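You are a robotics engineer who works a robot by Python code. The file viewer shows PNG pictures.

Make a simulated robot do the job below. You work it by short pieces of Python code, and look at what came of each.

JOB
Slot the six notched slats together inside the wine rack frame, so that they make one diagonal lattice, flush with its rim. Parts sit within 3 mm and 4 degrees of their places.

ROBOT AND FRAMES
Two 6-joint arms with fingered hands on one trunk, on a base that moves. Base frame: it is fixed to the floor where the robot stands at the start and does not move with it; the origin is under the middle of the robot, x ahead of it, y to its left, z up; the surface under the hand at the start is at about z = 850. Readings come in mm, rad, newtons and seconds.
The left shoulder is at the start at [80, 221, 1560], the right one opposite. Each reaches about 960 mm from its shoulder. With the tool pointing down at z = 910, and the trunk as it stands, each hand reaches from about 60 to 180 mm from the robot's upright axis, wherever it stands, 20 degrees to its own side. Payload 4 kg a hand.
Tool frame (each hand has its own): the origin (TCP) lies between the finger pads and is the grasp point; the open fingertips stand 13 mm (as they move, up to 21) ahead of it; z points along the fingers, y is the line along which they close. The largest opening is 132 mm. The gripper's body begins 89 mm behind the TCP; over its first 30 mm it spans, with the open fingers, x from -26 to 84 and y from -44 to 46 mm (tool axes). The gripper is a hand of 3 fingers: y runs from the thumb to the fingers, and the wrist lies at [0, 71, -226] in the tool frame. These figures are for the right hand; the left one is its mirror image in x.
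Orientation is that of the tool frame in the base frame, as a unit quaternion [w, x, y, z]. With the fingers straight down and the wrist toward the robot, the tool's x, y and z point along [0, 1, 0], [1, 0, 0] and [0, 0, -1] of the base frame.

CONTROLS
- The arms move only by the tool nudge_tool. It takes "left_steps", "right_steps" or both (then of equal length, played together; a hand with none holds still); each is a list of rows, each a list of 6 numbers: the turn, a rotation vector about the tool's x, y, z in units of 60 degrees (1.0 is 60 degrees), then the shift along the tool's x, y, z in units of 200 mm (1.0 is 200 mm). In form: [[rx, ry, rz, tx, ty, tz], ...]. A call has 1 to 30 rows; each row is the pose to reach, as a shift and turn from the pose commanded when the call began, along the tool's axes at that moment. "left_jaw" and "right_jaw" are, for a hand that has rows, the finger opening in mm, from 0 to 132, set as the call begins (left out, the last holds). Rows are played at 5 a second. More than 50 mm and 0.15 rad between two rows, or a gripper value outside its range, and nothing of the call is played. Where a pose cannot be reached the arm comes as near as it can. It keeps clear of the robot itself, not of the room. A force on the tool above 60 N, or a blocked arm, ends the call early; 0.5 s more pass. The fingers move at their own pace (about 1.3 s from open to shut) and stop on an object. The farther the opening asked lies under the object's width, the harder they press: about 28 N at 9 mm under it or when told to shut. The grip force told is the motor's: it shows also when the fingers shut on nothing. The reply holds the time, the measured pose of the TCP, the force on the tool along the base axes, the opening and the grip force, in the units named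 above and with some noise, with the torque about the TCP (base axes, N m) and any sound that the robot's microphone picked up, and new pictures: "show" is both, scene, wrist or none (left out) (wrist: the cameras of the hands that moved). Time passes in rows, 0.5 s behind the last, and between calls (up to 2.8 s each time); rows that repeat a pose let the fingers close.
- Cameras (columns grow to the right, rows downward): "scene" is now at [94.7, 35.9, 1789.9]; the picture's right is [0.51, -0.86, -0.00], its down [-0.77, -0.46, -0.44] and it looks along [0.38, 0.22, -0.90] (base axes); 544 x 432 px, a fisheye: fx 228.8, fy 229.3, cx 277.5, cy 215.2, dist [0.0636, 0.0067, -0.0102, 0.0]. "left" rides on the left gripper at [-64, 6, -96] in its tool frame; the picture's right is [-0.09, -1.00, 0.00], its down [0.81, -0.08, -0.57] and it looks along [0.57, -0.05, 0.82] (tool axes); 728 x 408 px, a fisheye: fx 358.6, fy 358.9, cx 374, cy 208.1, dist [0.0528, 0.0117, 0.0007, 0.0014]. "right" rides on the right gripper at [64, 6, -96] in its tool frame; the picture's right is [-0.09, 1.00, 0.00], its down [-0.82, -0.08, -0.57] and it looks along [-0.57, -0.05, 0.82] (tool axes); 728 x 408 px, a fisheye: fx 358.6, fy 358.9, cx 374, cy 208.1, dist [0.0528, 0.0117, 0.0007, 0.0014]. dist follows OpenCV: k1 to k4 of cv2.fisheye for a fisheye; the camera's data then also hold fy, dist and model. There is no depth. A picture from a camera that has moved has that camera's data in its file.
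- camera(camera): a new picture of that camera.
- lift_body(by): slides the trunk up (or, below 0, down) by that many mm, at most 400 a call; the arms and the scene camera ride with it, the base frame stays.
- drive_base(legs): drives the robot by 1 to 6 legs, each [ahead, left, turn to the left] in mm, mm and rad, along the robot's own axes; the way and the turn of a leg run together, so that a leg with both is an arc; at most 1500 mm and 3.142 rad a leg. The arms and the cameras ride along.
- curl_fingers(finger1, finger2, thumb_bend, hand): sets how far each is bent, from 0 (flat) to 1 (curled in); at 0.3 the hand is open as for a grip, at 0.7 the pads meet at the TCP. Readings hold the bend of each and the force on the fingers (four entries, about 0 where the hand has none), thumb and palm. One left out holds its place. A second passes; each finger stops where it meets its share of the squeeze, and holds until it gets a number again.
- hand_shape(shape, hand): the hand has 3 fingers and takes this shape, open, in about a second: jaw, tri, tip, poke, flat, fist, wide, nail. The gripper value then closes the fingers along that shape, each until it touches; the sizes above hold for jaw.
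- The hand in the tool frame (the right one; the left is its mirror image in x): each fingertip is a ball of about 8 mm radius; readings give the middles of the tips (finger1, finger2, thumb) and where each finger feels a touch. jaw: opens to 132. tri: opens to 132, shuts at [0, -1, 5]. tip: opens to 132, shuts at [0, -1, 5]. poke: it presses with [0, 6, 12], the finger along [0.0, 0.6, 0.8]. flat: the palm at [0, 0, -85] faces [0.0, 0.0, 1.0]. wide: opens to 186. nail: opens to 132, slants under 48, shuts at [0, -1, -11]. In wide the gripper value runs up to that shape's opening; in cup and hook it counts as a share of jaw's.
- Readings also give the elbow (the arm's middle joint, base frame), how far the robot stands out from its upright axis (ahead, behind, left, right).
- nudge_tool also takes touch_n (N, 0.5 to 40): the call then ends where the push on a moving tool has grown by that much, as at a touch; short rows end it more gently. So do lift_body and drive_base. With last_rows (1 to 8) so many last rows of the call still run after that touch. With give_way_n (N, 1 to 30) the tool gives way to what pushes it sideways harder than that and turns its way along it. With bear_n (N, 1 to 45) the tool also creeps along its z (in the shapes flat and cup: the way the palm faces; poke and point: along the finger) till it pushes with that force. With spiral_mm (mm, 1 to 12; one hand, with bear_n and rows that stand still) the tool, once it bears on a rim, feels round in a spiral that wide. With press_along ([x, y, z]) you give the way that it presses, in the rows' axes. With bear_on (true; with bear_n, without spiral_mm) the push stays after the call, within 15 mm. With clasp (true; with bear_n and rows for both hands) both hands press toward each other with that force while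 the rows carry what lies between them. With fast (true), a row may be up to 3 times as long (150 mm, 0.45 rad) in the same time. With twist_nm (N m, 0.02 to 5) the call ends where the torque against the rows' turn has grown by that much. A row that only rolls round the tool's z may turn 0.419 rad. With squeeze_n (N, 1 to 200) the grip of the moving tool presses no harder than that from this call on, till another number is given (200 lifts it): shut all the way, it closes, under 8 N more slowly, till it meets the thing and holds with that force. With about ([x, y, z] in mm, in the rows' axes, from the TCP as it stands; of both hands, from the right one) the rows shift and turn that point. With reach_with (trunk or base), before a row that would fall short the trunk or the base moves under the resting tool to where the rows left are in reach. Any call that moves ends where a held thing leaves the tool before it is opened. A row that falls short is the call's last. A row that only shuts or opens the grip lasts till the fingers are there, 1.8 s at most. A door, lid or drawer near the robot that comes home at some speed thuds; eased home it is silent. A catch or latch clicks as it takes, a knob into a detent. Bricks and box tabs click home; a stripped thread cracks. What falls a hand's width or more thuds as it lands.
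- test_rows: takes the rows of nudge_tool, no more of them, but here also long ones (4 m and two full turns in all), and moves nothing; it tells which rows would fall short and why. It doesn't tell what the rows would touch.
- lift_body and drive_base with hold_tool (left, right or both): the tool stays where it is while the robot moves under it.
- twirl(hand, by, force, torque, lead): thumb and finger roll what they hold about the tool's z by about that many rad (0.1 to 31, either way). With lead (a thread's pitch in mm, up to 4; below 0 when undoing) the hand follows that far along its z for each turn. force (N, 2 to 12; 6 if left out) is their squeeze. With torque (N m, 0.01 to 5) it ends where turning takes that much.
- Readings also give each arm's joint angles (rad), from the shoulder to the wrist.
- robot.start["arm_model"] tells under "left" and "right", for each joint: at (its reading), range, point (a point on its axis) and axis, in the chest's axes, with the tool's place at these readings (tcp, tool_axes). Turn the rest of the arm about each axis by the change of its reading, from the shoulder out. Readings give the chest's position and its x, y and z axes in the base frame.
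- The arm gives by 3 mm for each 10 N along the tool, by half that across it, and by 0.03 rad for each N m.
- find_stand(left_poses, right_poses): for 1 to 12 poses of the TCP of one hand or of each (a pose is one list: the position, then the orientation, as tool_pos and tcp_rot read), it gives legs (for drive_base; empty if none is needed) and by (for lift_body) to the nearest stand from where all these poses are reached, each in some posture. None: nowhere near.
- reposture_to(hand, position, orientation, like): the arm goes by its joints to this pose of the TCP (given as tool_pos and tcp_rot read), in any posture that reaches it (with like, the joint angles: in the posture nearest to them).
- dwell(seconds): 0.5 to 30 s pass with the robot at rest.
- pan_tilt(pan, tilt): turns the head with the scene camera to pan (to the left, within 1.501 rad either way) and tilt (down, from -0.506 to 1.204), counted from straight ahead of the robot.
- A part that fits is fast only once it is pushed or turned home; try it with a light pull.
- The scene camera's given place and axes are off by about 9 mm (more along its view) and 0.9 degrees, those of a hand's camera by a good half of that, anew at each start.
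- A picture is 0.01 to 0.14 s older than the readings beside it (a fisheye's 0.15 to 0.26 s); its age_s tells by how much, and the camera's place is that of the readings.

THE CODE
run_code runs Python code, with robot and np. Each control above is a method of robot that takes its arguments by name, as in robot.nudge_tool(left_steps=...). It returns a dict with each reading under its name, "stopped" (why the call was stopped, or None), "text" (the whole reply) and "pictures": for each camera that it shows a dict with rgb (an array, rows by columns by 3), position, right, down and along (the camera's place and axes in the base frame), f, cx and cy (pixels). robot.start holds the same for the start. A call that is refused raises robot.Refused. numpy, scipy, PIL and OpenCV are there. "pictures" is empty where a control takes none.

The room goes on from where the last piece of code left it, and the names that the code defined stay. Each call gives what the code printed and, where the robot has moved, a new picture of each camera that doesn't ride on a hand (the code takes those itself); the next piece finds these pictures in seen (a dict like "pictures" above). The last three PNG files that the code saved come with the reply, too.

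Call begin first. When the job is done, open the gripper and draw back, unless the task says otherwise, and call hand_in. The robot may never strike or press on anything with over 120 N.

Request:
begin()

```text
The code runs in /workdir/runs/start0.
clock: 0.0
left_tool_pos: [728.2, 221.7, 1027.4]
left_tcp_rot: [0.175, 0.686, 0.684, 0.175]
left_ft_force: [-0.1, -0.6, 1.0]
left_torque: [0.05, 0.0, -0.04]
left_opening: 131.9
left_gripper_force: 0.1
left_shape: jaw
left_bend: [0.3, 0.3, 0.3]
left_finger forces: [0.0, 0.0, 0.0, 0.0, 0.0, 0.0]
left_fingertips: [[-12.2, 73.7, 5.8], [12.5, 74.1, 5.2], [0.0, -75.2, 4.0]]
left_joint angles: [0.0, 0.641, 0.0, 0.988, 0.0, -1.824, -0.002]
left_elbow: [336.0, 218.8, 1283.6]
right_tool_pos: [552.2, 68.7, 985.9]
right_tcp_rot: [0.0, 0.707, 0.707, -0.002]
right_ft_force: [-0.2, -0.3, 0.2]
right_torque: [0.0, 0.0, -0.06]
right_opening: 131.9
right_gripper_force: 0.1
right_shape: jaw
right_bend: [0.3, 0.3, 0.3]
right_finger forces: [0.0, 0.1, 0.2, 0.1, 0.0, 0.0]
right_fingertips: [[11.3, 73.1, 5.6], [-11.8, 73.7, 4.9], [0.1, -74.6, 4.0]]
right_joint angles: [-0.49, 0.733, 0.0, 0.675, 0.342, -2.021, 0.543]
right_elbow: [326.6, -88.7, 1306.0]
trunk travel left (down, up): [-812.0, 28.0]
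robot x, y, heading: [-2.0, 1.2, -0.0]
stands out: [807.0, 290.0, 294.0, 316.0]
chest position: [6.5, 2.1, 1559.1]
chest axes: [[1.0, 0.0, -0.0035], [0.0, 1.0, -0.0008], [0.0035, 0.0008, 1.0]]
head pan, tilt: [0.532, 1.114]
at 0 s; pictures: scene
```

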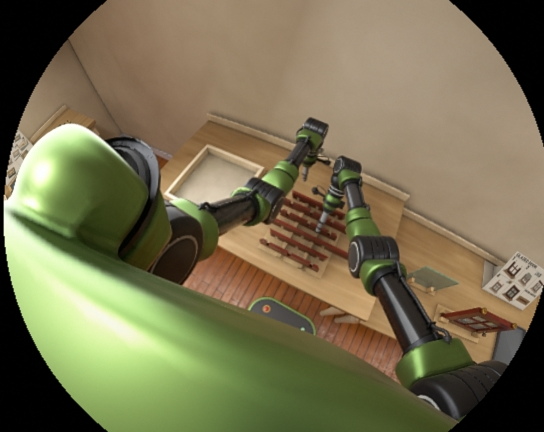

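```python
from PIL import Image
import cv2
print(robot.start.keys())
print(robot.start['arm_model'])
def save(p,name,s=2):
    im=Image.fromarray(np.asarray(p['rgb']).astype(np.uint8))
    im=im.resize((int(im.width*s),int(im.height*s)),Image.LANCZOS)
    im.save(name)
P={}
for c in ['scene','left','right']:
    r=robot.camera(camera=c)
    p=r['pictures'][c]
    P[c]=p
    print(c,{k:v for k,v in p.items() if k!='rgb'})
    save(p,c+'.png')
print(r.keys())
```

```text
dict_keys(['stopped', 'text', 'clock', 'left_tool_pos', 'left_tcp_rot', 'left_ft_force', 'left_torque', 'left_opening', 'left_gripper_force', 'left_shape', 'left_bend', 'left_finger forces', 'left_fingertips', 'left_joint angles', 'left_elbow', 'right_tool_pos', 'right_tcp_rot', 'right_ft_force', 'right_torque', 'right_opening', 'right_gripper_force', 'right_shape', 'right_bend', 'right_finger forces', 'right_fingertips', 'right_joint angles', 'right_elbow', 'trunk travel left (down, up)', 'robot x, y, heading', 'stands out', 'chest position', 'chest axes', 'head pan, tilt', 'pictures', 'arm_model'])
{'left': {'at': [-0.00017, 0.64071, 0.0, 0.98768, -0.00052, -1.82404, -0.00157], 'range': [[-1.8675, 1.8675], [-1.15192, 2.16421], [0.0, 0.0], [0.03491, 2.56563], [-2.86234, 2.86234], [-2.00713, 2.00713], [-3.00197, 3.00197]], 'point': [[74.2, 219.5, 104.2], [74.5, 219.5, 0.6], [142.1, 219.6, -89.4], [330.1, 219.7, -276.5], [441.6, 219.7, -307.7], [673.8, 219.7, -293.5], [660.4, 219.8, -362.2]], 'axis': [[-0.0035, -0.0008, 1.0], [-0.0001, -1.0, -0.0008], [0.0, 0.0, 0.0], [-0.0001, -1.0, -0.0008], [-0.9981, 0.0002, -0.061], [-0.0001, -1.0, -0.0013], [0.1911, -0.0013, 0.9816]], 'slides': [False, False, False, False, False, False, False], 'tcp': [721.2, 219.8, -525.1], 'tool_axes': [[0.0017, 1.0, 0.001], [0.8747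, -0.002, 0.4846], [0.4846, 0.0, -0.8747]]}, 'right': {'at': [-0.49026, 0.73374, 0.0, 0.67562, 0.34156, -2.02074, 0.54227], 'range': [[-1.8675, 1.8675], [-1.15192, 2.16421], [0.0, 0.0], [0.03491, 2.56563], [-2.86234, 2.86234], [-2.00713, 2.00713], [-3.00197, 3.00197]], 'point': [[74.2, -222.2, 103.8], [74.5, -222.1, 0.2], [141.3, -186.6, -83.1], [321.8, -90.4, -251.9], [411.9, -42.4, -306.6], [614.6, 65.7, -343.2], [569.9, 65.7, -397.1]], 'axis': [[0.0035, 0.0008, -1.0], [0.4708, -0.8822, 0.0009], [0.0, 0.0, 0.0], [0.4708, -0.8822, 0.0009], [0.8713, 0.4648, -0.1573], [0.3973, -0.8563, -0.3299], [-0.6383, 0.0004, -0.7698]], 'slides': [False, False, False, False, False, False, False], 'tcp': [545.2, 65.9, -569.2], 'tool_axes': [[-0.0001, 1.0, 0.0006], [1.0, 0.0001, 0.0058], [0.0058, 0.0006, -1.0]]}}
scene {'position': array([  94.7,   35.9, 1789.9]), 'right': array([ 0.5075, -0.8616, -0.0011]), 'down': array([-0.7748, -0.4558, -0.4381]), 'along': array([ 0.377 ,  0.2232, -0.8989]), 'f': 228.8, 'cx': 277.5, 'cy': 215.2, 'fy': 229.3, 'dist': array([ 0.0636,  0.0067, -0.0102,  0.    ]), 'model': 'fisheye', 'age_s': 0.201}
left {'position': array([ 687.2,  157.8, 1117.4]), 'right': array([-0.8732, -0.0919, -0.4785]), 'down': array([-0.3421,  0.815 ,  0.4678]), 'along': array([ 0.347 ,  0.5721, -0.743 ]), 'f': 358.6, 'cx': 374.0, 'cy': 208.1, 'fy': 358.9, 'dist': array([0.0528, 0.0117, 0.0007, 0.0014]), 'model': 'fisheye', 'age_s': 0.2}
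right {'position': array([ 557.9,  131.3, 1081.6]), 'right': array([ 0.9957, -0.0926, -0.0016]), 'down': array([-0.0749, -0.8143,  0.5756]), 'along': array([-0.0546, -0.573 , -0.8177]), 'f': 358.6, 'cx': 374.0, 'cy': 208.1, 'fy': 358.9, 'dist': array([0.0528, 0.0117, 0.0007, 0.0014]), 'model': 'fisheye', 'age_s': 0.223}
dict_keys(['stopped', 'text', 'taken', 'pictures'])
at 0 s; pictures: scene.png, left.png, right.png
```

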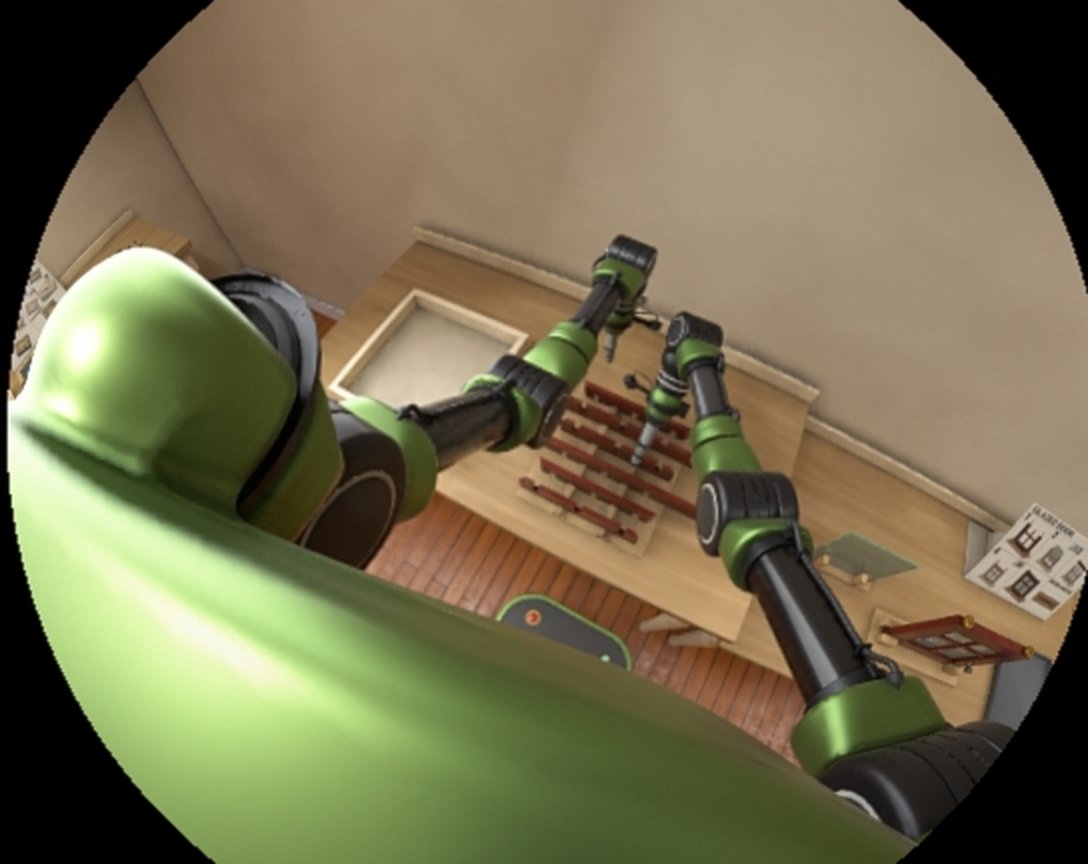

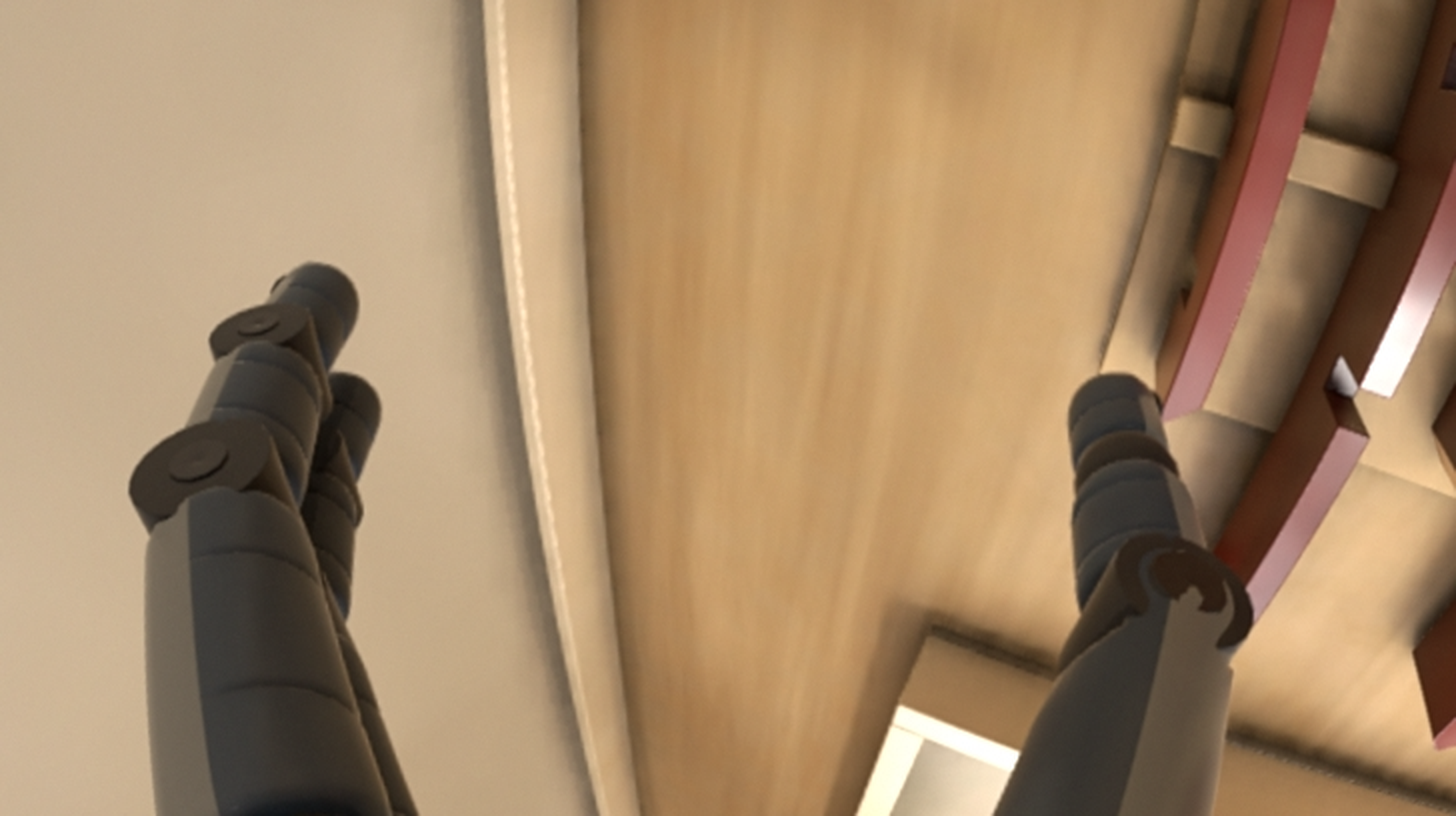

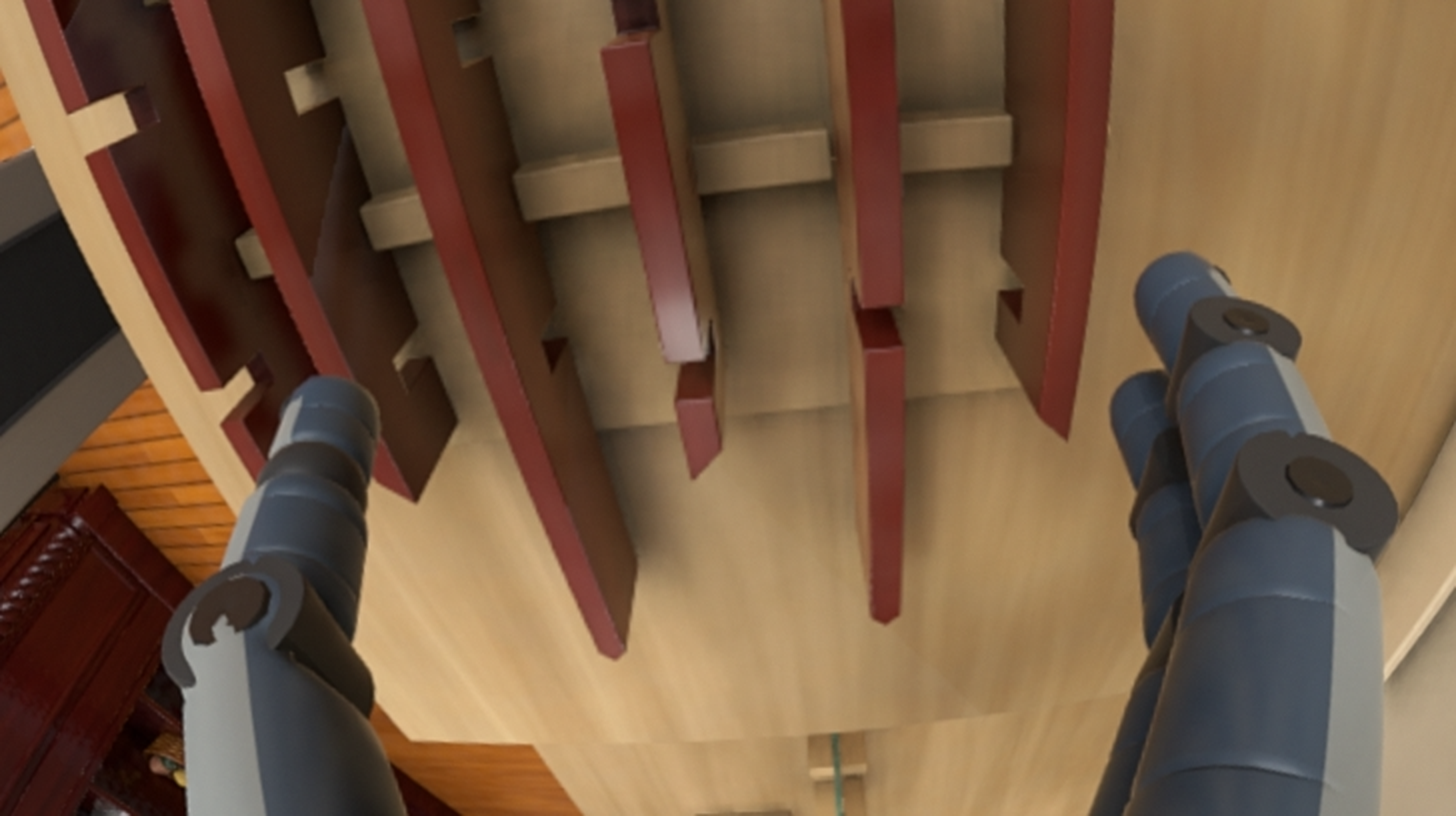

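```python
import time
from scipy.spatial.transform import Rotation as Rot
from PIL import ImageDraw
np.set_printoptions(precision=3,suppress=True,linewidth=160)
def camR(p):
    M=np.array([p['right'],p['down'],p['along']],float)
    u,s,vt=np.linalg.svd(M); return u@vt
def proj(p,X):
    X=np.asarray(X,float); c=(X-p['position'])@camR(p).T
    r=np.hypot(c[...,0],c[...,1]); th=np.arctan2(r,c[...,2]); k=p['dist']
    td=th*(1+k[0]*th**2+k[1]*th**4+k[2]*th**6+k[3]*th**8)
    s=td/np.maximum(r,1e-9)
    return np.stack([p['f']*c[...,0]*s+p['cx'],p['fy']*c[...,1]*s+p['cy']],-1)
def ray(p,uv):
    uv=np.asarray(uv,float); x=(uv[...,0]-p['cx'])/p['f']; y=(uv[...,1]-p['cy'])/p['fy']
    td=np.hypot(x,y); th=td.copy(); k=p['dist']
    for i in range(20):
        th=td/(1+k[0]*th**2+k[1]*th**4+k[2]*th**6+k[3]*th**8)
    s=np.sin(th)/np.maximum(td,1e-9)
    return np.stack([x*s,y*s,np.cos(th)],-1)@camR(p)
def onz(p,uv,z):
    d=ray(p,uv); t=(z-p['position'][2])/d[...,2]
    return p['position']+d*t[...,None]
def ortho(p,z,xr,yr,s=2.0,grid=50,name=None):
    # image: up=+x, left=+y
    xs=np.arange(xr[1],xr[0],-1/s); ys=np.arange(yr[1],yr[0],-1/s)
    X,Y=np.meshgrid(xs,ys,indexing='ij')
    uv=proj(p,np.stack([X,Y,np.full_like(X,z)],-1)).astype(np.float32)
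    im=cv2.remap(np.asarray(p['rgb']).astype(np.uint8),uv[...,0],uv[...,1],cv2.INTER_CUBIC)
    im=Image.fromarray(im)
    if grid:
        d=ImageDraw.Draw(im)
        for x in range(int(np.ceil(xr[0]/grid))*grid,int(xr[1]),grid):
            d.text((2,(xr[1]-x)*s-5),str(x),fill=(0,255,255))
            for y in range(int(np.ceil(yr[0]/grid))*grid,int(yr[1]),grid):
                u,v=(yr[1]-y)*s,(xr[1]-x)*s
                d.line([u-4,v,u+4,v],fill=(0,255,255)); d.line([u,v-4,u,v+4],fill=(0,255,255))
        for y in range(int(np.ceil(yr[0]/grid))*grid,int(yr[1]),grid):
            d.text(((yr[1]-y)*s-8,2),str(y),fill=(0,255,255))
    if name: im.save(name)
    return im
ortho(P['scene'],850,(200,950),(-400,900),s=1,grid=100,name='o1.png')
ortho(P['right'],890,(350,750),(-200,200),s=2,name='o2.png')
```

```text
at 0 s; pictures: o1.png, o2.png
```

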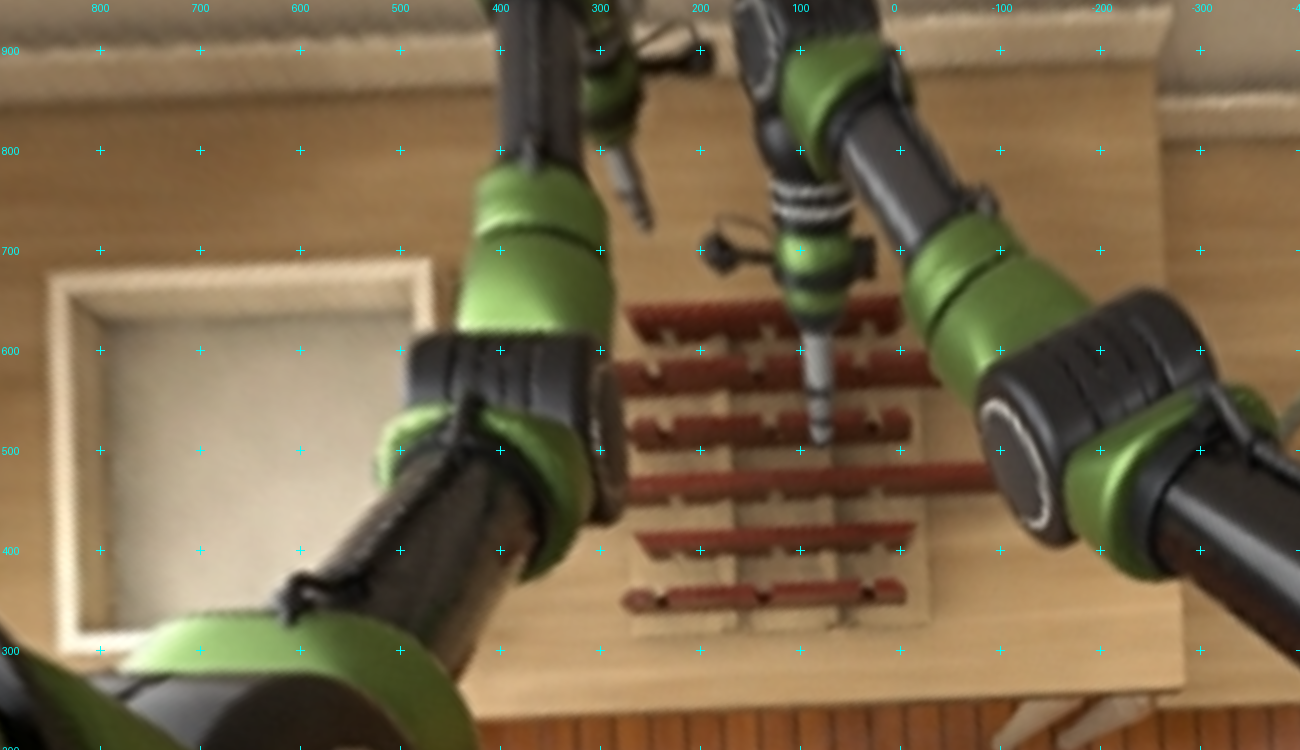

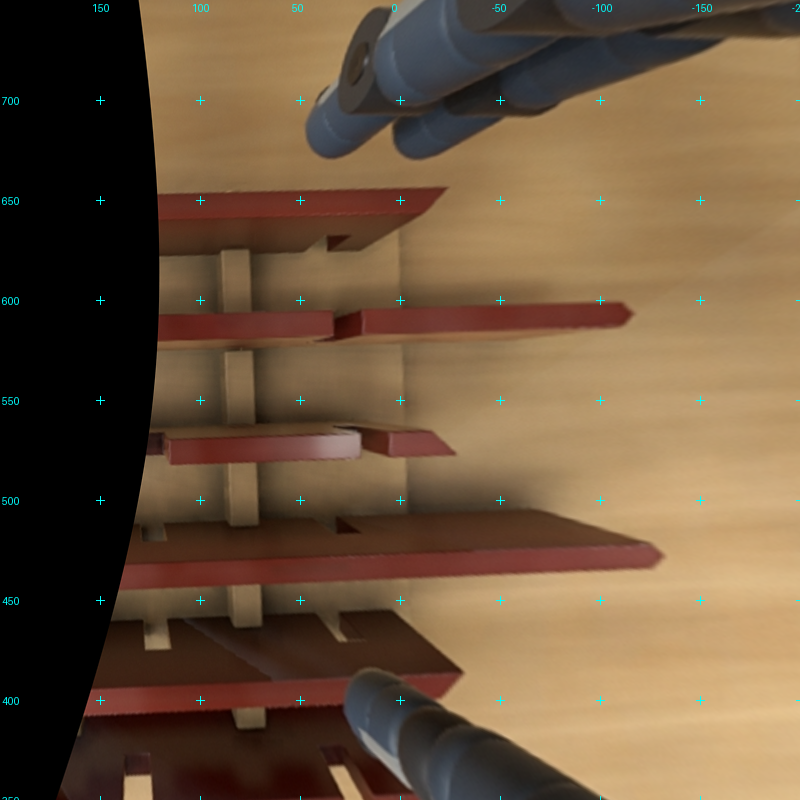

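```python
from scipy.optimize import least_squares
AM=robot.start['arm_model']
S=dict(robot.start)
def q2R(q): return Rot.from_quat([q[1],q[2],q[3],q[0]]).as_matrix()
def R2q(R):
    q=Rot.from_matrix(R).as_quat(); return [float(q[3]),float(q[0]),float(q[1]),float(q[2])]
def fk(h,q,chest=None,pts=False):
    m=AM[h]; R=np.eye(3); t=np.zeros(3); PP=[]
    for i in range(7):
        a=np.array(m['axis'][i]); p=np.array(m['point'][i])
        PP.append(R@p+t)
        if np.linalg.norm(a)<0.5: continue
        Ri=Rot.from_rotvec(a/np.linalg.norm(a)*(q[i]-m['at'][i])).as_matrix()
        t=R@(p-Ri@p)+t; R=R@Ri
    cp=np.array(S['chest position']) if chest is None else np.array(chest); CA=np.array(S['chest axes']).T
    pos=cp+CA@(R@np.array(m['tcp'])+t); RR=CA@R@np.array(m['tool_axes']).T
    if pts: return pos,RR,[cp+CA@p for p in PP]
    return pos,RR
idx=[0,1,3,4,5,6]
def ik(h,pos,R,q0,chest=None):
    rg=np.array(AM[h]['range'])[idx]
    def full(x):
        q=np.zeros(7); q[idx]=x; return q
    def f(x):
        p,RR=fk(h,full(x),chest)
        return np.r_[(p-pos),300*Rot.from_matrix(RR@R.T).as_rotvec()]
    x0=np.clip(np.array(q0)[idx],rg[:,0]+1e-3,rg[:,1]-1e-3)
    r=least_squares(f,x0,bounds=(rg[:,0],rg[:,1]),max_nfev=40)
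    return full(r.x),np.linalg.norm(r.fun)
def Rdown(yaw):
    # yaw (deg) = heading of the tool's y axis
    a=np.radians(yaw); y=np.array([np.cos(a),np.sin(a),0]); z=np.array([0,0,-1.]); return np.array([np.cross(y,z),y,z]).T
print(fk('left',S['left_joint angles']))
def allik(h,pos,R,chest=None):
    out=[]
    for q5,q6,q7 in [(0,-1.5,0),(1.5,-1,1.5),(-1.5,-1,-1.5),(1.5,1,-1.5),(-1.5,1,1.5),(0,-.5,2.8),(0,-.5,-2.8),(2.6,1,0),(-2.6,1,0)]:
        q,e=ik(h,np.array(pos,float),R,[0,0.6,0,1.0,q5,q6,q7],chest)
        if e<1 and not any(np.abs(q-o).max()<0.05 for o in out): out.append(q)
    return out
for pos in [(370,125,900),(640,125,900),(470,610,900)]:
    print(pos)
    for yaw in range(-180,180,45):
        print(yaw,[list(np.round(q,2)) for q in allik('left',pos,Rdown(yaw))])
```

```text
(array([ 726.104,  221.429, 1031.614]), array([[ 0.002,  0.876,  0.482],
       [ 1.   , -0.002, -0.001],
       [-0.   ,  0.482, -0.876]]))
(370, 125, 900)
-180 [[np.float64(-0.42), np.float64(-0.36), np.float64(0.0), np.float64(1.84), np.float64(-0.35), np.float64(-0.85), np.float64(-2.58)], [np.float64(-0.42), np.float64(-0.36), np.float64(0.0), np.float64(1.84), np.float64(2.79), np.float64(0.85), np.float64(0.56)]]
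-135 [[np.float64(-0.55), np.float64(-0.26), np.float64(0.0), np.float64(1.76), np.float64(-0.69), np.float64(-1.37), np.float64(-1.71)], [np.float64(-0.55), np.float64(-0.26), np.float64(0.0), np.float64(1.76), np.float64(2.45), np.float64(1.37), np.float64(1.43)]]
-90 [[np.float64(-0.52), np.float64(-0.11), np.float64(0.0), np.float64(1.63), np.float64(-0.62), np.float64(-1.85), np.float64(-1.12)], [np.float64(-0.52), np.float64(-0.12), np.float64(0.0), np.float64(1.63), np.float64(2.52), np.float64(1.85), np.float64(2.02)]]
-45 []
0 []
45 [[np.float64(-0.14), np.float64(-0.09), np.float64(0.0), np.float64(1.61), np.float64(0.58), np.float64(-1.92), np.float64(1.01)], [np.float64(-0.14), np.float64(-0.09), np.float64(0.0), np.float64(1.61), np.float64(-2.56), np.float64(1.92), np.float64(-2.13)]]
90 [[np.float64(-0.09), np.float64(-0.23), np.float64(0.0), np.float64(1.74), np.float64(0.7), np.float64(-1.46), np.float64(1.6)], [np.float64(-0.09), np.float64(-0.23), np.float64(0.0), np.float64(1.74), np.float64(-2.44), np.float64(1.46), np.float64(-1.54)]]
135 [[np.float64(-0.19), np.float64(-0.35), np.float64(0.0), np.float64(1.83), np.float64(0.47), np.float64(-0.93), np.float64(2.37)], [np.float64(-0.19), np.float64(-0.35), np.float64(0.0), np.float64(1.83), np.float64(-2.68), np.float64(0.93), np.float64(-0.77)]]
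(640, 125, 900)
-180 [[np.float64(-0.2), np.float64(0.36), np.float64(0.0), np.float64(1.04), np.float64(-0.19), np.float64(-0.72), np.float64(-2.85)]]
-135 [[np.float64(-0.28), np.float64(0.48), np.float64(0.0), np.float64(0.85), np.float64(-0.7), np.float64(-1.06), np.float64(-1.81)], [np.float64(-0.28), np.float64(0.48), np.float64(0.0), np.float64(0.85), np.float64(2.44), np.float64(1.07), np.float64(1.33)]]
-90 []
-45 []
0 []
45 []
90 [[np.float64(-0.05), np.float64(0.63), np.float64(0.0), np.float64(0.59), np.float64(0.74), np.float64(-1.28), np.float64(1.38)], [np.float64(-0.05), np.float64(0.63), np.float64(0.0), np.float64(0.59), np.float64(-2.41), np.float64(1.28), np.float64(-1.77)]]
135 [[np.float64(-0.09), np.float64(0.41), np.float64(0.0), np.float64(0.97), np.float64(0.56), np.float64(-0.88), np.float64(2.19)], [np.float64(-0.09), np.float64(0.41), np.float64(0.0), np.float64(0.97), np.float64(-2.58), np.float64(0.88), np.float64(-0.95)]]
(470, 610, 900)
-180 [[np.float64(0.88), np.float64(0.37), np.float64(0.0), np.float64(1.02), np.float64(0.63), np.float64(-1.0), np.float64(2.02)], [np.float64(0.88), np.float64(0.37), np.float64(0.0), np.float64(1.02), np.float64(-2.51), np.float64(1.0), np.float64(-1.13)]]
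-135 []
-90 [[np.float64(0.68), np.float64(0.37), np.float64(0.0), np.float64(1.02), np.float64(-0.63), np.float64(-1.0), np.float64(-2.01)], [np.float64(0.68), np.float64(0.37), np.float64(0.0), np.float64(1.02), np.float64(2.51), np.float64(1.0), np.float64(1.13)]]
-45 [[np.float64(0.66), np.float64(0.6), np.float64(0.0), np.float64(0.65), np.float64(-0.7), np.float64(-1.4), np.float64(-1.26)], [np.float64(0.66), np.float64(0.6), np.float64(0.0), np.float64(0.65), np.float64(2.44), np.float64(1.4), np.float64(1.88)]]
0 []
45 []
90 []
135 [[np.float64(0.91), np.float64(0.6), np.float64(0.0), np.float64(0.65), np.float64(0.7), np.float64(-1.4), np.float64(1.27)], [np.float64(0.91), np.float64(0.6), np.float64(0.0), np.float64(0.65), np.float64(-2.44), np.float64(1.4), np.float64(-1.88)]]
at 0 s; pictures: none, as the robot has not moved
```

```python
def upd(r):
    for k,v in r.items():
        if k not in('pictures','text'): S[k]=v
    if r.get('stopped'): print('STOPPED:',r['stopped'])
    return r
def pose(h): return np.array(S[h+'_tool_pos'],float),q2R(S[h+'_tcp_rot'])
def rows_from(p0,R0,poses):
    rows=[]
    for p,R in poses:
        rv=Rot.from_matrix(R0.T@R).as_rotvec()/np.radians(60); t=R0.T@(np.array(p)-p0)/200
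        rows.append([float(v) for v in np.r_[rv,t]])
    return rows
def interp(p0,R0,p1,R1,step=30,astep=0.10,nmin=1):
    rv=Rot.from_matrix(R0.T@R1).as_rotvec(); p1=np.array(p1,float)
    n=int(max(nmin,np.ceil(np.linalg.norm(p1-p0)/step),np.ceil(np.linalg.norm(rv)/astep)))
    return [(p0+(p1-p0)*i/n,R0@Rot.from_rotvec(rv*i/n).as_matrix()) for i in range(1,n+1)]
def play(h,poses,jaw=None,**kw):
    r=None
    while poses:
        p0,R0=pose(h)
        n=0
        while n<min(len(poses),28) and Rot.from_matrix(R0.T@poses[n][1]).magnitude()<2.6: n+=1
        a={h+'_steps':rows_from(p0,R0,poses[:n])}; poses=poses[n:]
        if jaw is not None: a[h+'_jaw']=jaw
        r=upd(robot.nudge_tool(**a,**kw))
        if r['stopped']: break
    return r
def goto(h,p,R=None,step=30,astep=0.1,jaw=None,hold=1,**kw):
    p0,R0=pose(h)
    if R is None: R=R0
    ps=interp(p0,R0,p,R,step,astep); ps+= [ps[-1]]*hold
    return play(h,ps,jaw,**kw)
def st(h='left'):
    p,R=pose(h)
    print(h,'t=%.0f'%S['clock'],'pos',p,'yaw %.2f'%np.degrees(np.arctan2(R[1,1],R[0,1])),'z',R[:,2],'F',S[h+'_ft_force'],'T',S[h+'_torque'],'open',S[h+'_opening'],'grip',S[h+'_gripper_force'],'q',np.round(S[h+'_joint angles'],2))
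def jpath(h,q1,step=35,astep=0.11):
    q0=np.array(S[h+'_joint angles'],float); q1=np.array(q1,float)
    pm,Rm=pose(h); pf,Rf=fk(h,q0); dp=pm-pf; dR=Rm@Rf.T
    fine=[fk(h,q0+(q1-q0)*t) for t in np.linspace(0,1,301)]
    fine=[(p+dp,dR@R) for p,R in fine]
    out=[]; last=fine[0]
    for i in range(1,301):
        if np.linalg.norm(fine[i][0]-last[0])>step or Rot.from_matrix(last[1].T@fine[i][1]).magnitude()>astep or i==300:
            out.append(fine[i]); last=fine[i]
    return out
def Rx(a): return Rot.from_rotvec([np.radians(a),0,0]).as_matrix()
def Ry(a): return Rot.from_rotvec([0,np.radians(a),0]).as_matrix()
def Rz(a): return Rot.from_rotvec([0,0,np.radians(a)]).as_matrix()
p,R=pose('right')
tgt=(np.array([480,-330,1130.]),Rdown(-15)@Rx(-40))
print(tgt[1][:,2],ik('right',*tgt,S['right_joint angles']))
ps=interp(p,R,p+[0,-30,80],R@Rx(-20))
ps+=interp(*ps[-1],*tgt)
print(robot.test_rows(right_steps=rows_from(p,R,ps))['text'])
```

```text
[ 0.621 -0.166 -0.766] (array([ 0.271, -0.131,  0.   ,  2.226,  0.   , -2.007, -0.009]), np.float64(32.28192832426645))
right hand would fall short: row 1, 2, 3, 4, 5, 6, 7, 8, 9, 10, 11, 12, 13, 14, 15, 16, 17 (row 1: joint 5 at its end (1 is at the shoulder); short by 21.0 mm and 0.087 rad; no clear posture reaches the last pose from here; it does with the base -200.0 mm ahead and 0.0 to the left; it does with the tool turned by [0.087, -0.209, 0.122] rad about the base axes; with reach_with the robot looks for a place from which the rows are in reach)
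right fingertips at the last pose, as now bent (base frame): [[539.0, -337.0, 1174.0], [532.0, -360.0, 1174.0], [425.0, -318.0, 1079.0]]
at 0 s; pictures: scene
```

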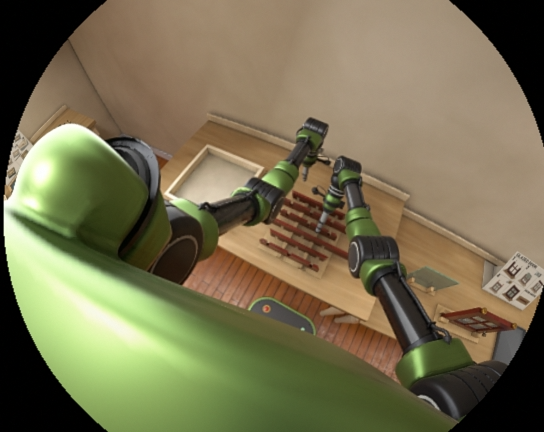

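```python
qr=[0.15,0.0,0,1.75,0,-1.2,0]
ps=jpath('right',qr)
print(np.array([p for p,R in ps]))
p,R=pose('right')
print(robot.test_rows(right_steps=rows_from(p,R,ps))['text'])
# camera mount rotations (tool frame)
def mount(h,p):
    tp,tR=pose(h); return tR.T@(p['position']-tp), camR(p)@tR
print(mount('left',P['left']))
CML=mount('left',P['left']); CMR=mount('right',P['right'])
for pos in [(470,610,1050),(500,125,1050)]:
  for yaw in [90,120,150,180,210,240,270]:
    R=Rdown(yaw)@Ry(-35)
    print(pos,yaw,R@CML[1][2],[np.round(q,2) for q in allik('left',pos,R)])
```

```text
[[ 576.341   46.28   973.637]
 [ 599.673   20.432  964.36 ]
 [ 620.686   -7.758  958.735]
 [ 638.939  -38.012  956.802]
 [ 654.03   -69.984  958.563]
 [ 665.61  -103.27   963.981]
 [ 673.398 -137.411  972.978]
 [ 677.112 -170.53   984.88 ]
 [ 677.023 -203.514  999.853]
 [ 673.329 -234.553 1016.943]
 [ 666.131 -264.604 1036.563]
 [ 656.051 -292.04  1057.541]
 [ 650.471 -303.992 1067.749]]
every row is in reach
right fingertips at the last pose, as now bent (base frame): [[678.0, -299.0, 1137.0], [675.0, -323.0, 1137.0], [629.0, -304.0, 996.0]]
(array([-63.949,   7.367, -98.592]), array([[-0.095, -0.996,  0.001],
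       [ 0.814, -0.078, -0.575],
       [ 0.573, -0.053,  0.818]]))
(470, 610, 1050) 90 [ 0.    -0.053 -0.999] [array([ 1.06,  0.41,  0.  ,  1.29,  0.88, -2.  ,  0.55]), array([ 1.06,  0.41,  0.  ,  1.29, -2.26,  2.  , -2.6 ])]
(470, 610, 1050) 120 [ 0.027 -0.046 -0.999] [array([ 1.01,  0.2 ,  0.  ,  1.58,  0.89, -1.62,  0.98]), array([ 1.01,  0.2 ,  0.  ,  1.58, -2.26,  1.62, -2.16])]
(470, 610, 1050) 150 [ 0.046 -0.027 -0.999] [array([ 0.87,  0.08,  0.  ,  1.74,  0.64, -1.18,  1.47]), array([ 0.87,  0.08,  0.  ,  1.74, -2.5 ,  1.18, -1.67])]
(470, 610, 1050) 180 [ 0.053  0.    -0.999] [array([ 0.68,  0.08,  0.  ,  1.73,  0.08, -0.93,  2.21])]
(470, 610, 1050) 210 [ 0.046  0.027 -0.999] [array([ 0.55,  0.22,  0.  ,  1.56, -0.51, -1.03,  2.98]), array([ 0.55,  0.22,  0.  ,  1.56,  2.63,  1.03, -0.16])]
(470, 610, 1050) 240 [ 0.027  0.046 -0.999] [array([ 0.51,  0.43,  0.  ,  1.25, -0.82, -1.31, -2.77]), array([0.51, 0.43, 0.  , 1.26, 2.32, 1.31, 0.37])]
(470, 610, 1050) 270 [-0.     0.053 -0.999] [array([ 0.55,  0.69,  0.  ,  0.81, -0.89, -1.57, -2.32]), array([0.55, 0.69, 0.  , 0.81, 2.25, 1.57, 0.83])]
(500, 125, 1050) 90 [ 0.    -0.053 -0.999] [array([-0.09, -0.23,  0.  ,  2.06,  0.69, -1.24,  1.4 ]), array([-0.09, -0.23,  0.  ,  2.06, -2.45,  1.24, -1.74])]
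(500, 125, 1050) 120 [ 0.027 -0.046 -0.999] [array([-0.35, -0.24,  0.  ,  2.06,  0.09, -0.94,  2.2 ])]
(500, 125, 1050) 150 [ 0.046 -0.027 -0.999] [array([-0.53, -0.1 ,  0.  ,  1.93, -0.52, -1.1 ,  2.98]), array([-0.53, -0.1 ,  0.  ,  1.93,  2.62,  1.1 , -0.16])]
(500, 125, 1050) 180 [ 0.053  0.    -0.999] [array([-0.58,  0.1 ,  0.  ,  1.72, -0.81, -1.43, -2.84]), array([-0.58,  0.1 ,  0.  ,  1.72,  2.33,  1.43,  0.3 ])]
(500, 125, 1050) 210 [ 0.046  0.027 -0.999] [array([-0.52,  0.29,  0.  ,  1.46, -0.91, -1.74, -2.49]), array([-0.52,  0.29,  0.  ,  1.46,  2.23,  1.74,  0.65])]
(500, 125, 1050) 240 [ 0.027  0.046 -0.999] []
(500, 125, 1050) 270 [-0.     0.053 -0.999] []
at 0 s; pictures: scene
```

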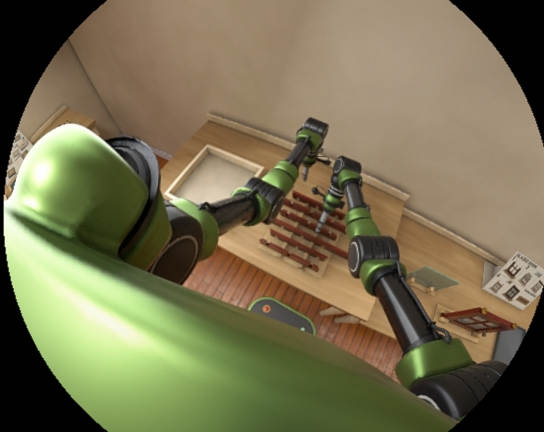

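```python
TIPS=np.array([[12,82,13],[-12,82,13],[0,-84,13],[0,0,20.]])
def minz(ps,pts=TIPS): return min((p+pts@R.T)[:,2].min() for p,R in ps)
def jgo(h,q1,zmin=960,pts=TIPS,**kw):
    ps=jpath(h,q1); mz=minz(ps,pts)
    mx=max((p+pts@R.T)[:,0].max() for p,R in ps)
    if mz<zmin or mx>830: print('refuse: minz',mz,'maxx',mx); return None
    return play(h,ps+[ps[-1]],**kw)
jgo('right',[-0.35,0.62,0,1.05,0.2,-1.9,0.35],zmin=955); st('right')
jgo('right',[0.25,-0.1,0,1.95,0,-1.5,0]); st('right')
```

```text
right t=2 pos [ 665.5    9.7 1039. ] yaw -1.28 z [ 0.401  0.111 -0.91 ] F [0.1, 1.0, 0.2] T [-0.01, 0.01, -0.02] open 131.9 grip 0.1 q [-0.35  0.61  0.    1.07  0.2  -1.91  0.35]
refuse: minz 954.3980183197966 maxx 752.6296100177827
right t=2 pos [ 665.5    9.7 1039. ] yaw -1.28 z [ 0.401  0.111 -0.91 ] F [0.1, 1.0, 0.2] T [-0.01, 0.01, -0.02] open 131.9 grip 0.1 q [-0.35  0.61  0.    1.07  0.2  -1.91  0.35]
at 2 s; pictures: scene
```

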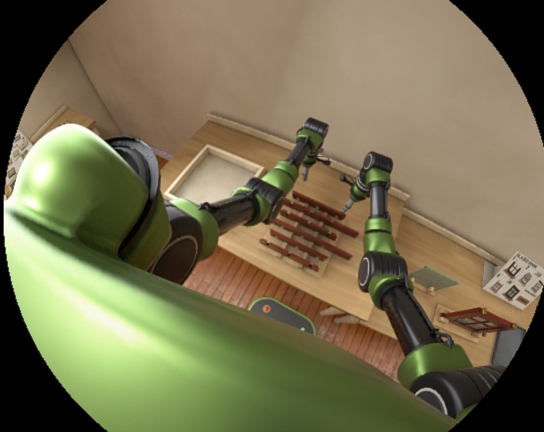

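```python
jgo('right',[0.25,-0.15,0,2.2,0,-1.5,0]); st('right')
VIEWS=[]
def snap(h='left',name=None,s=2,wait=0.5,tag=''):
    r=upd(robot.dwell(seconds=wait))
    p=robot.camera(camera=h)['pictures'][h]
    p=dict(p); p['rgb']=np.asarray(p['rgb']).astype(np.uint8); p['tp'],p['tR']=pose(h); p['hand']=h; p['tag']=tag; p['q']=list(S[h+'_joint angles'])
    VIEWS.append(p); 
    if name: save(p,name,s)
    print('view',len(VIEWS)-1,tag,p['position'])
    return p
def campose(c,yaw,tilt=35,roll=0):
    R=Rdown(yaw)@Ry(-tilt)@Rx(roll); return np.array(c,float)-R@CML[0],R
p,R=campose((450,590,1200),150)
q,e=ik('left',p,R,[0.87,0.08,0,1.74,0.64,-1.18,1.47]); print(q,e)
jgo('left',q); st()
v=snap(name='a.png')
```

```text
right t=6 pos [ 563.8 -344.6 1167. ] yaw -14.39 z [ 0.919 -0.237 -0.316] F [0.0, 0.6, -0.4] T [0.05, 0.01, 0.0] open 131.9 grip 0.0 q [ 0.25 -0.15  0.    2.19  0.   -1.5   0.  ]
[ 0.859  0.042  0.     1.874  0.615 -1.26   1.542] 2.0391550362063478e-13
left t=12 pos [ 462.   592.6 1080.7] yaw 149.93 z [ 0.283  0.498 -0.82 ] F [0.5, 0.0, -0.4] T [0.03, 0.01, 0.01] open 131.9 grip 0.0 q [ 0.86  0.04  0.    1.87  0.61 -1.26  1.54]
view 0  [ 455.5  591.1 1197. ]
at 12 s; pictures: scene, a.png
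```

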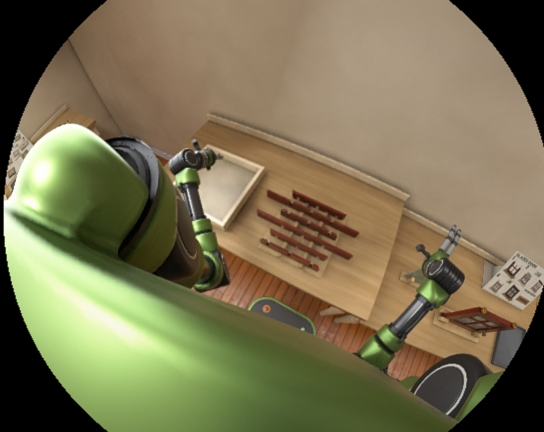

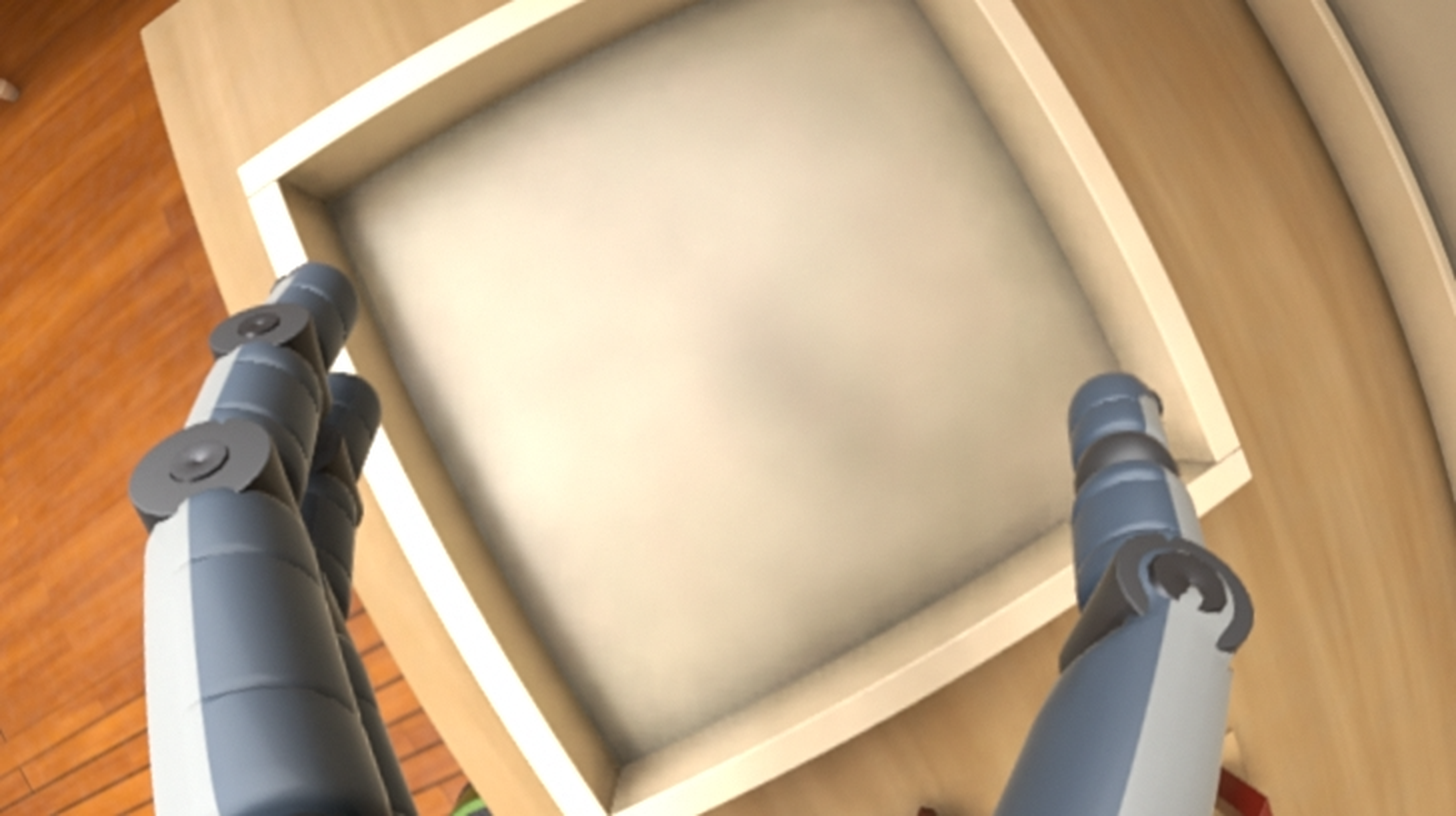

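```python
upd(robot.hand_shape(shape='wide',hand='left'))
def look(c,yaw,tilt=35,roll=0,name=None,tag='',zmin=960):
    p,R=campose(c,yaw,tilt,roll)
    q,e=ik('left',p,R,S['left_joint angles'])
    if e>1: print('no ik',c,yaw,q,e); return
    if jgo('left',q,zmin=zmin) is None: return
    return snap(name=name,tag=tag)
look((460,600,1260),182,name='a.png',tag='frame')
look((450,600,1200),122,name='b.png',tag='frame')
look((450,450,1130),182,tilt=5,name='c.png',tag='frame')
st()
```

```text
view 1 frame [ 465.1  603.8 1256.2]
view 2 frame [ 456.   600.  1195.4]
view 3 frame [ 457.3  451.4 1126.3]
left t=22 pos [ 463.8  396.3 1024.7] yaw -178.12 z [-0.007  0.082 -0.997] F [-0.2, -0.6, -0.3] T [-0.05, -0.01, 0.0] open 183.7 grip 0.0 q [ 0.46 -0.07  0.    1.95  0.22 -1.22  2.68]
at 22 s; pictures: scene, a.png, b.png, c.png
```

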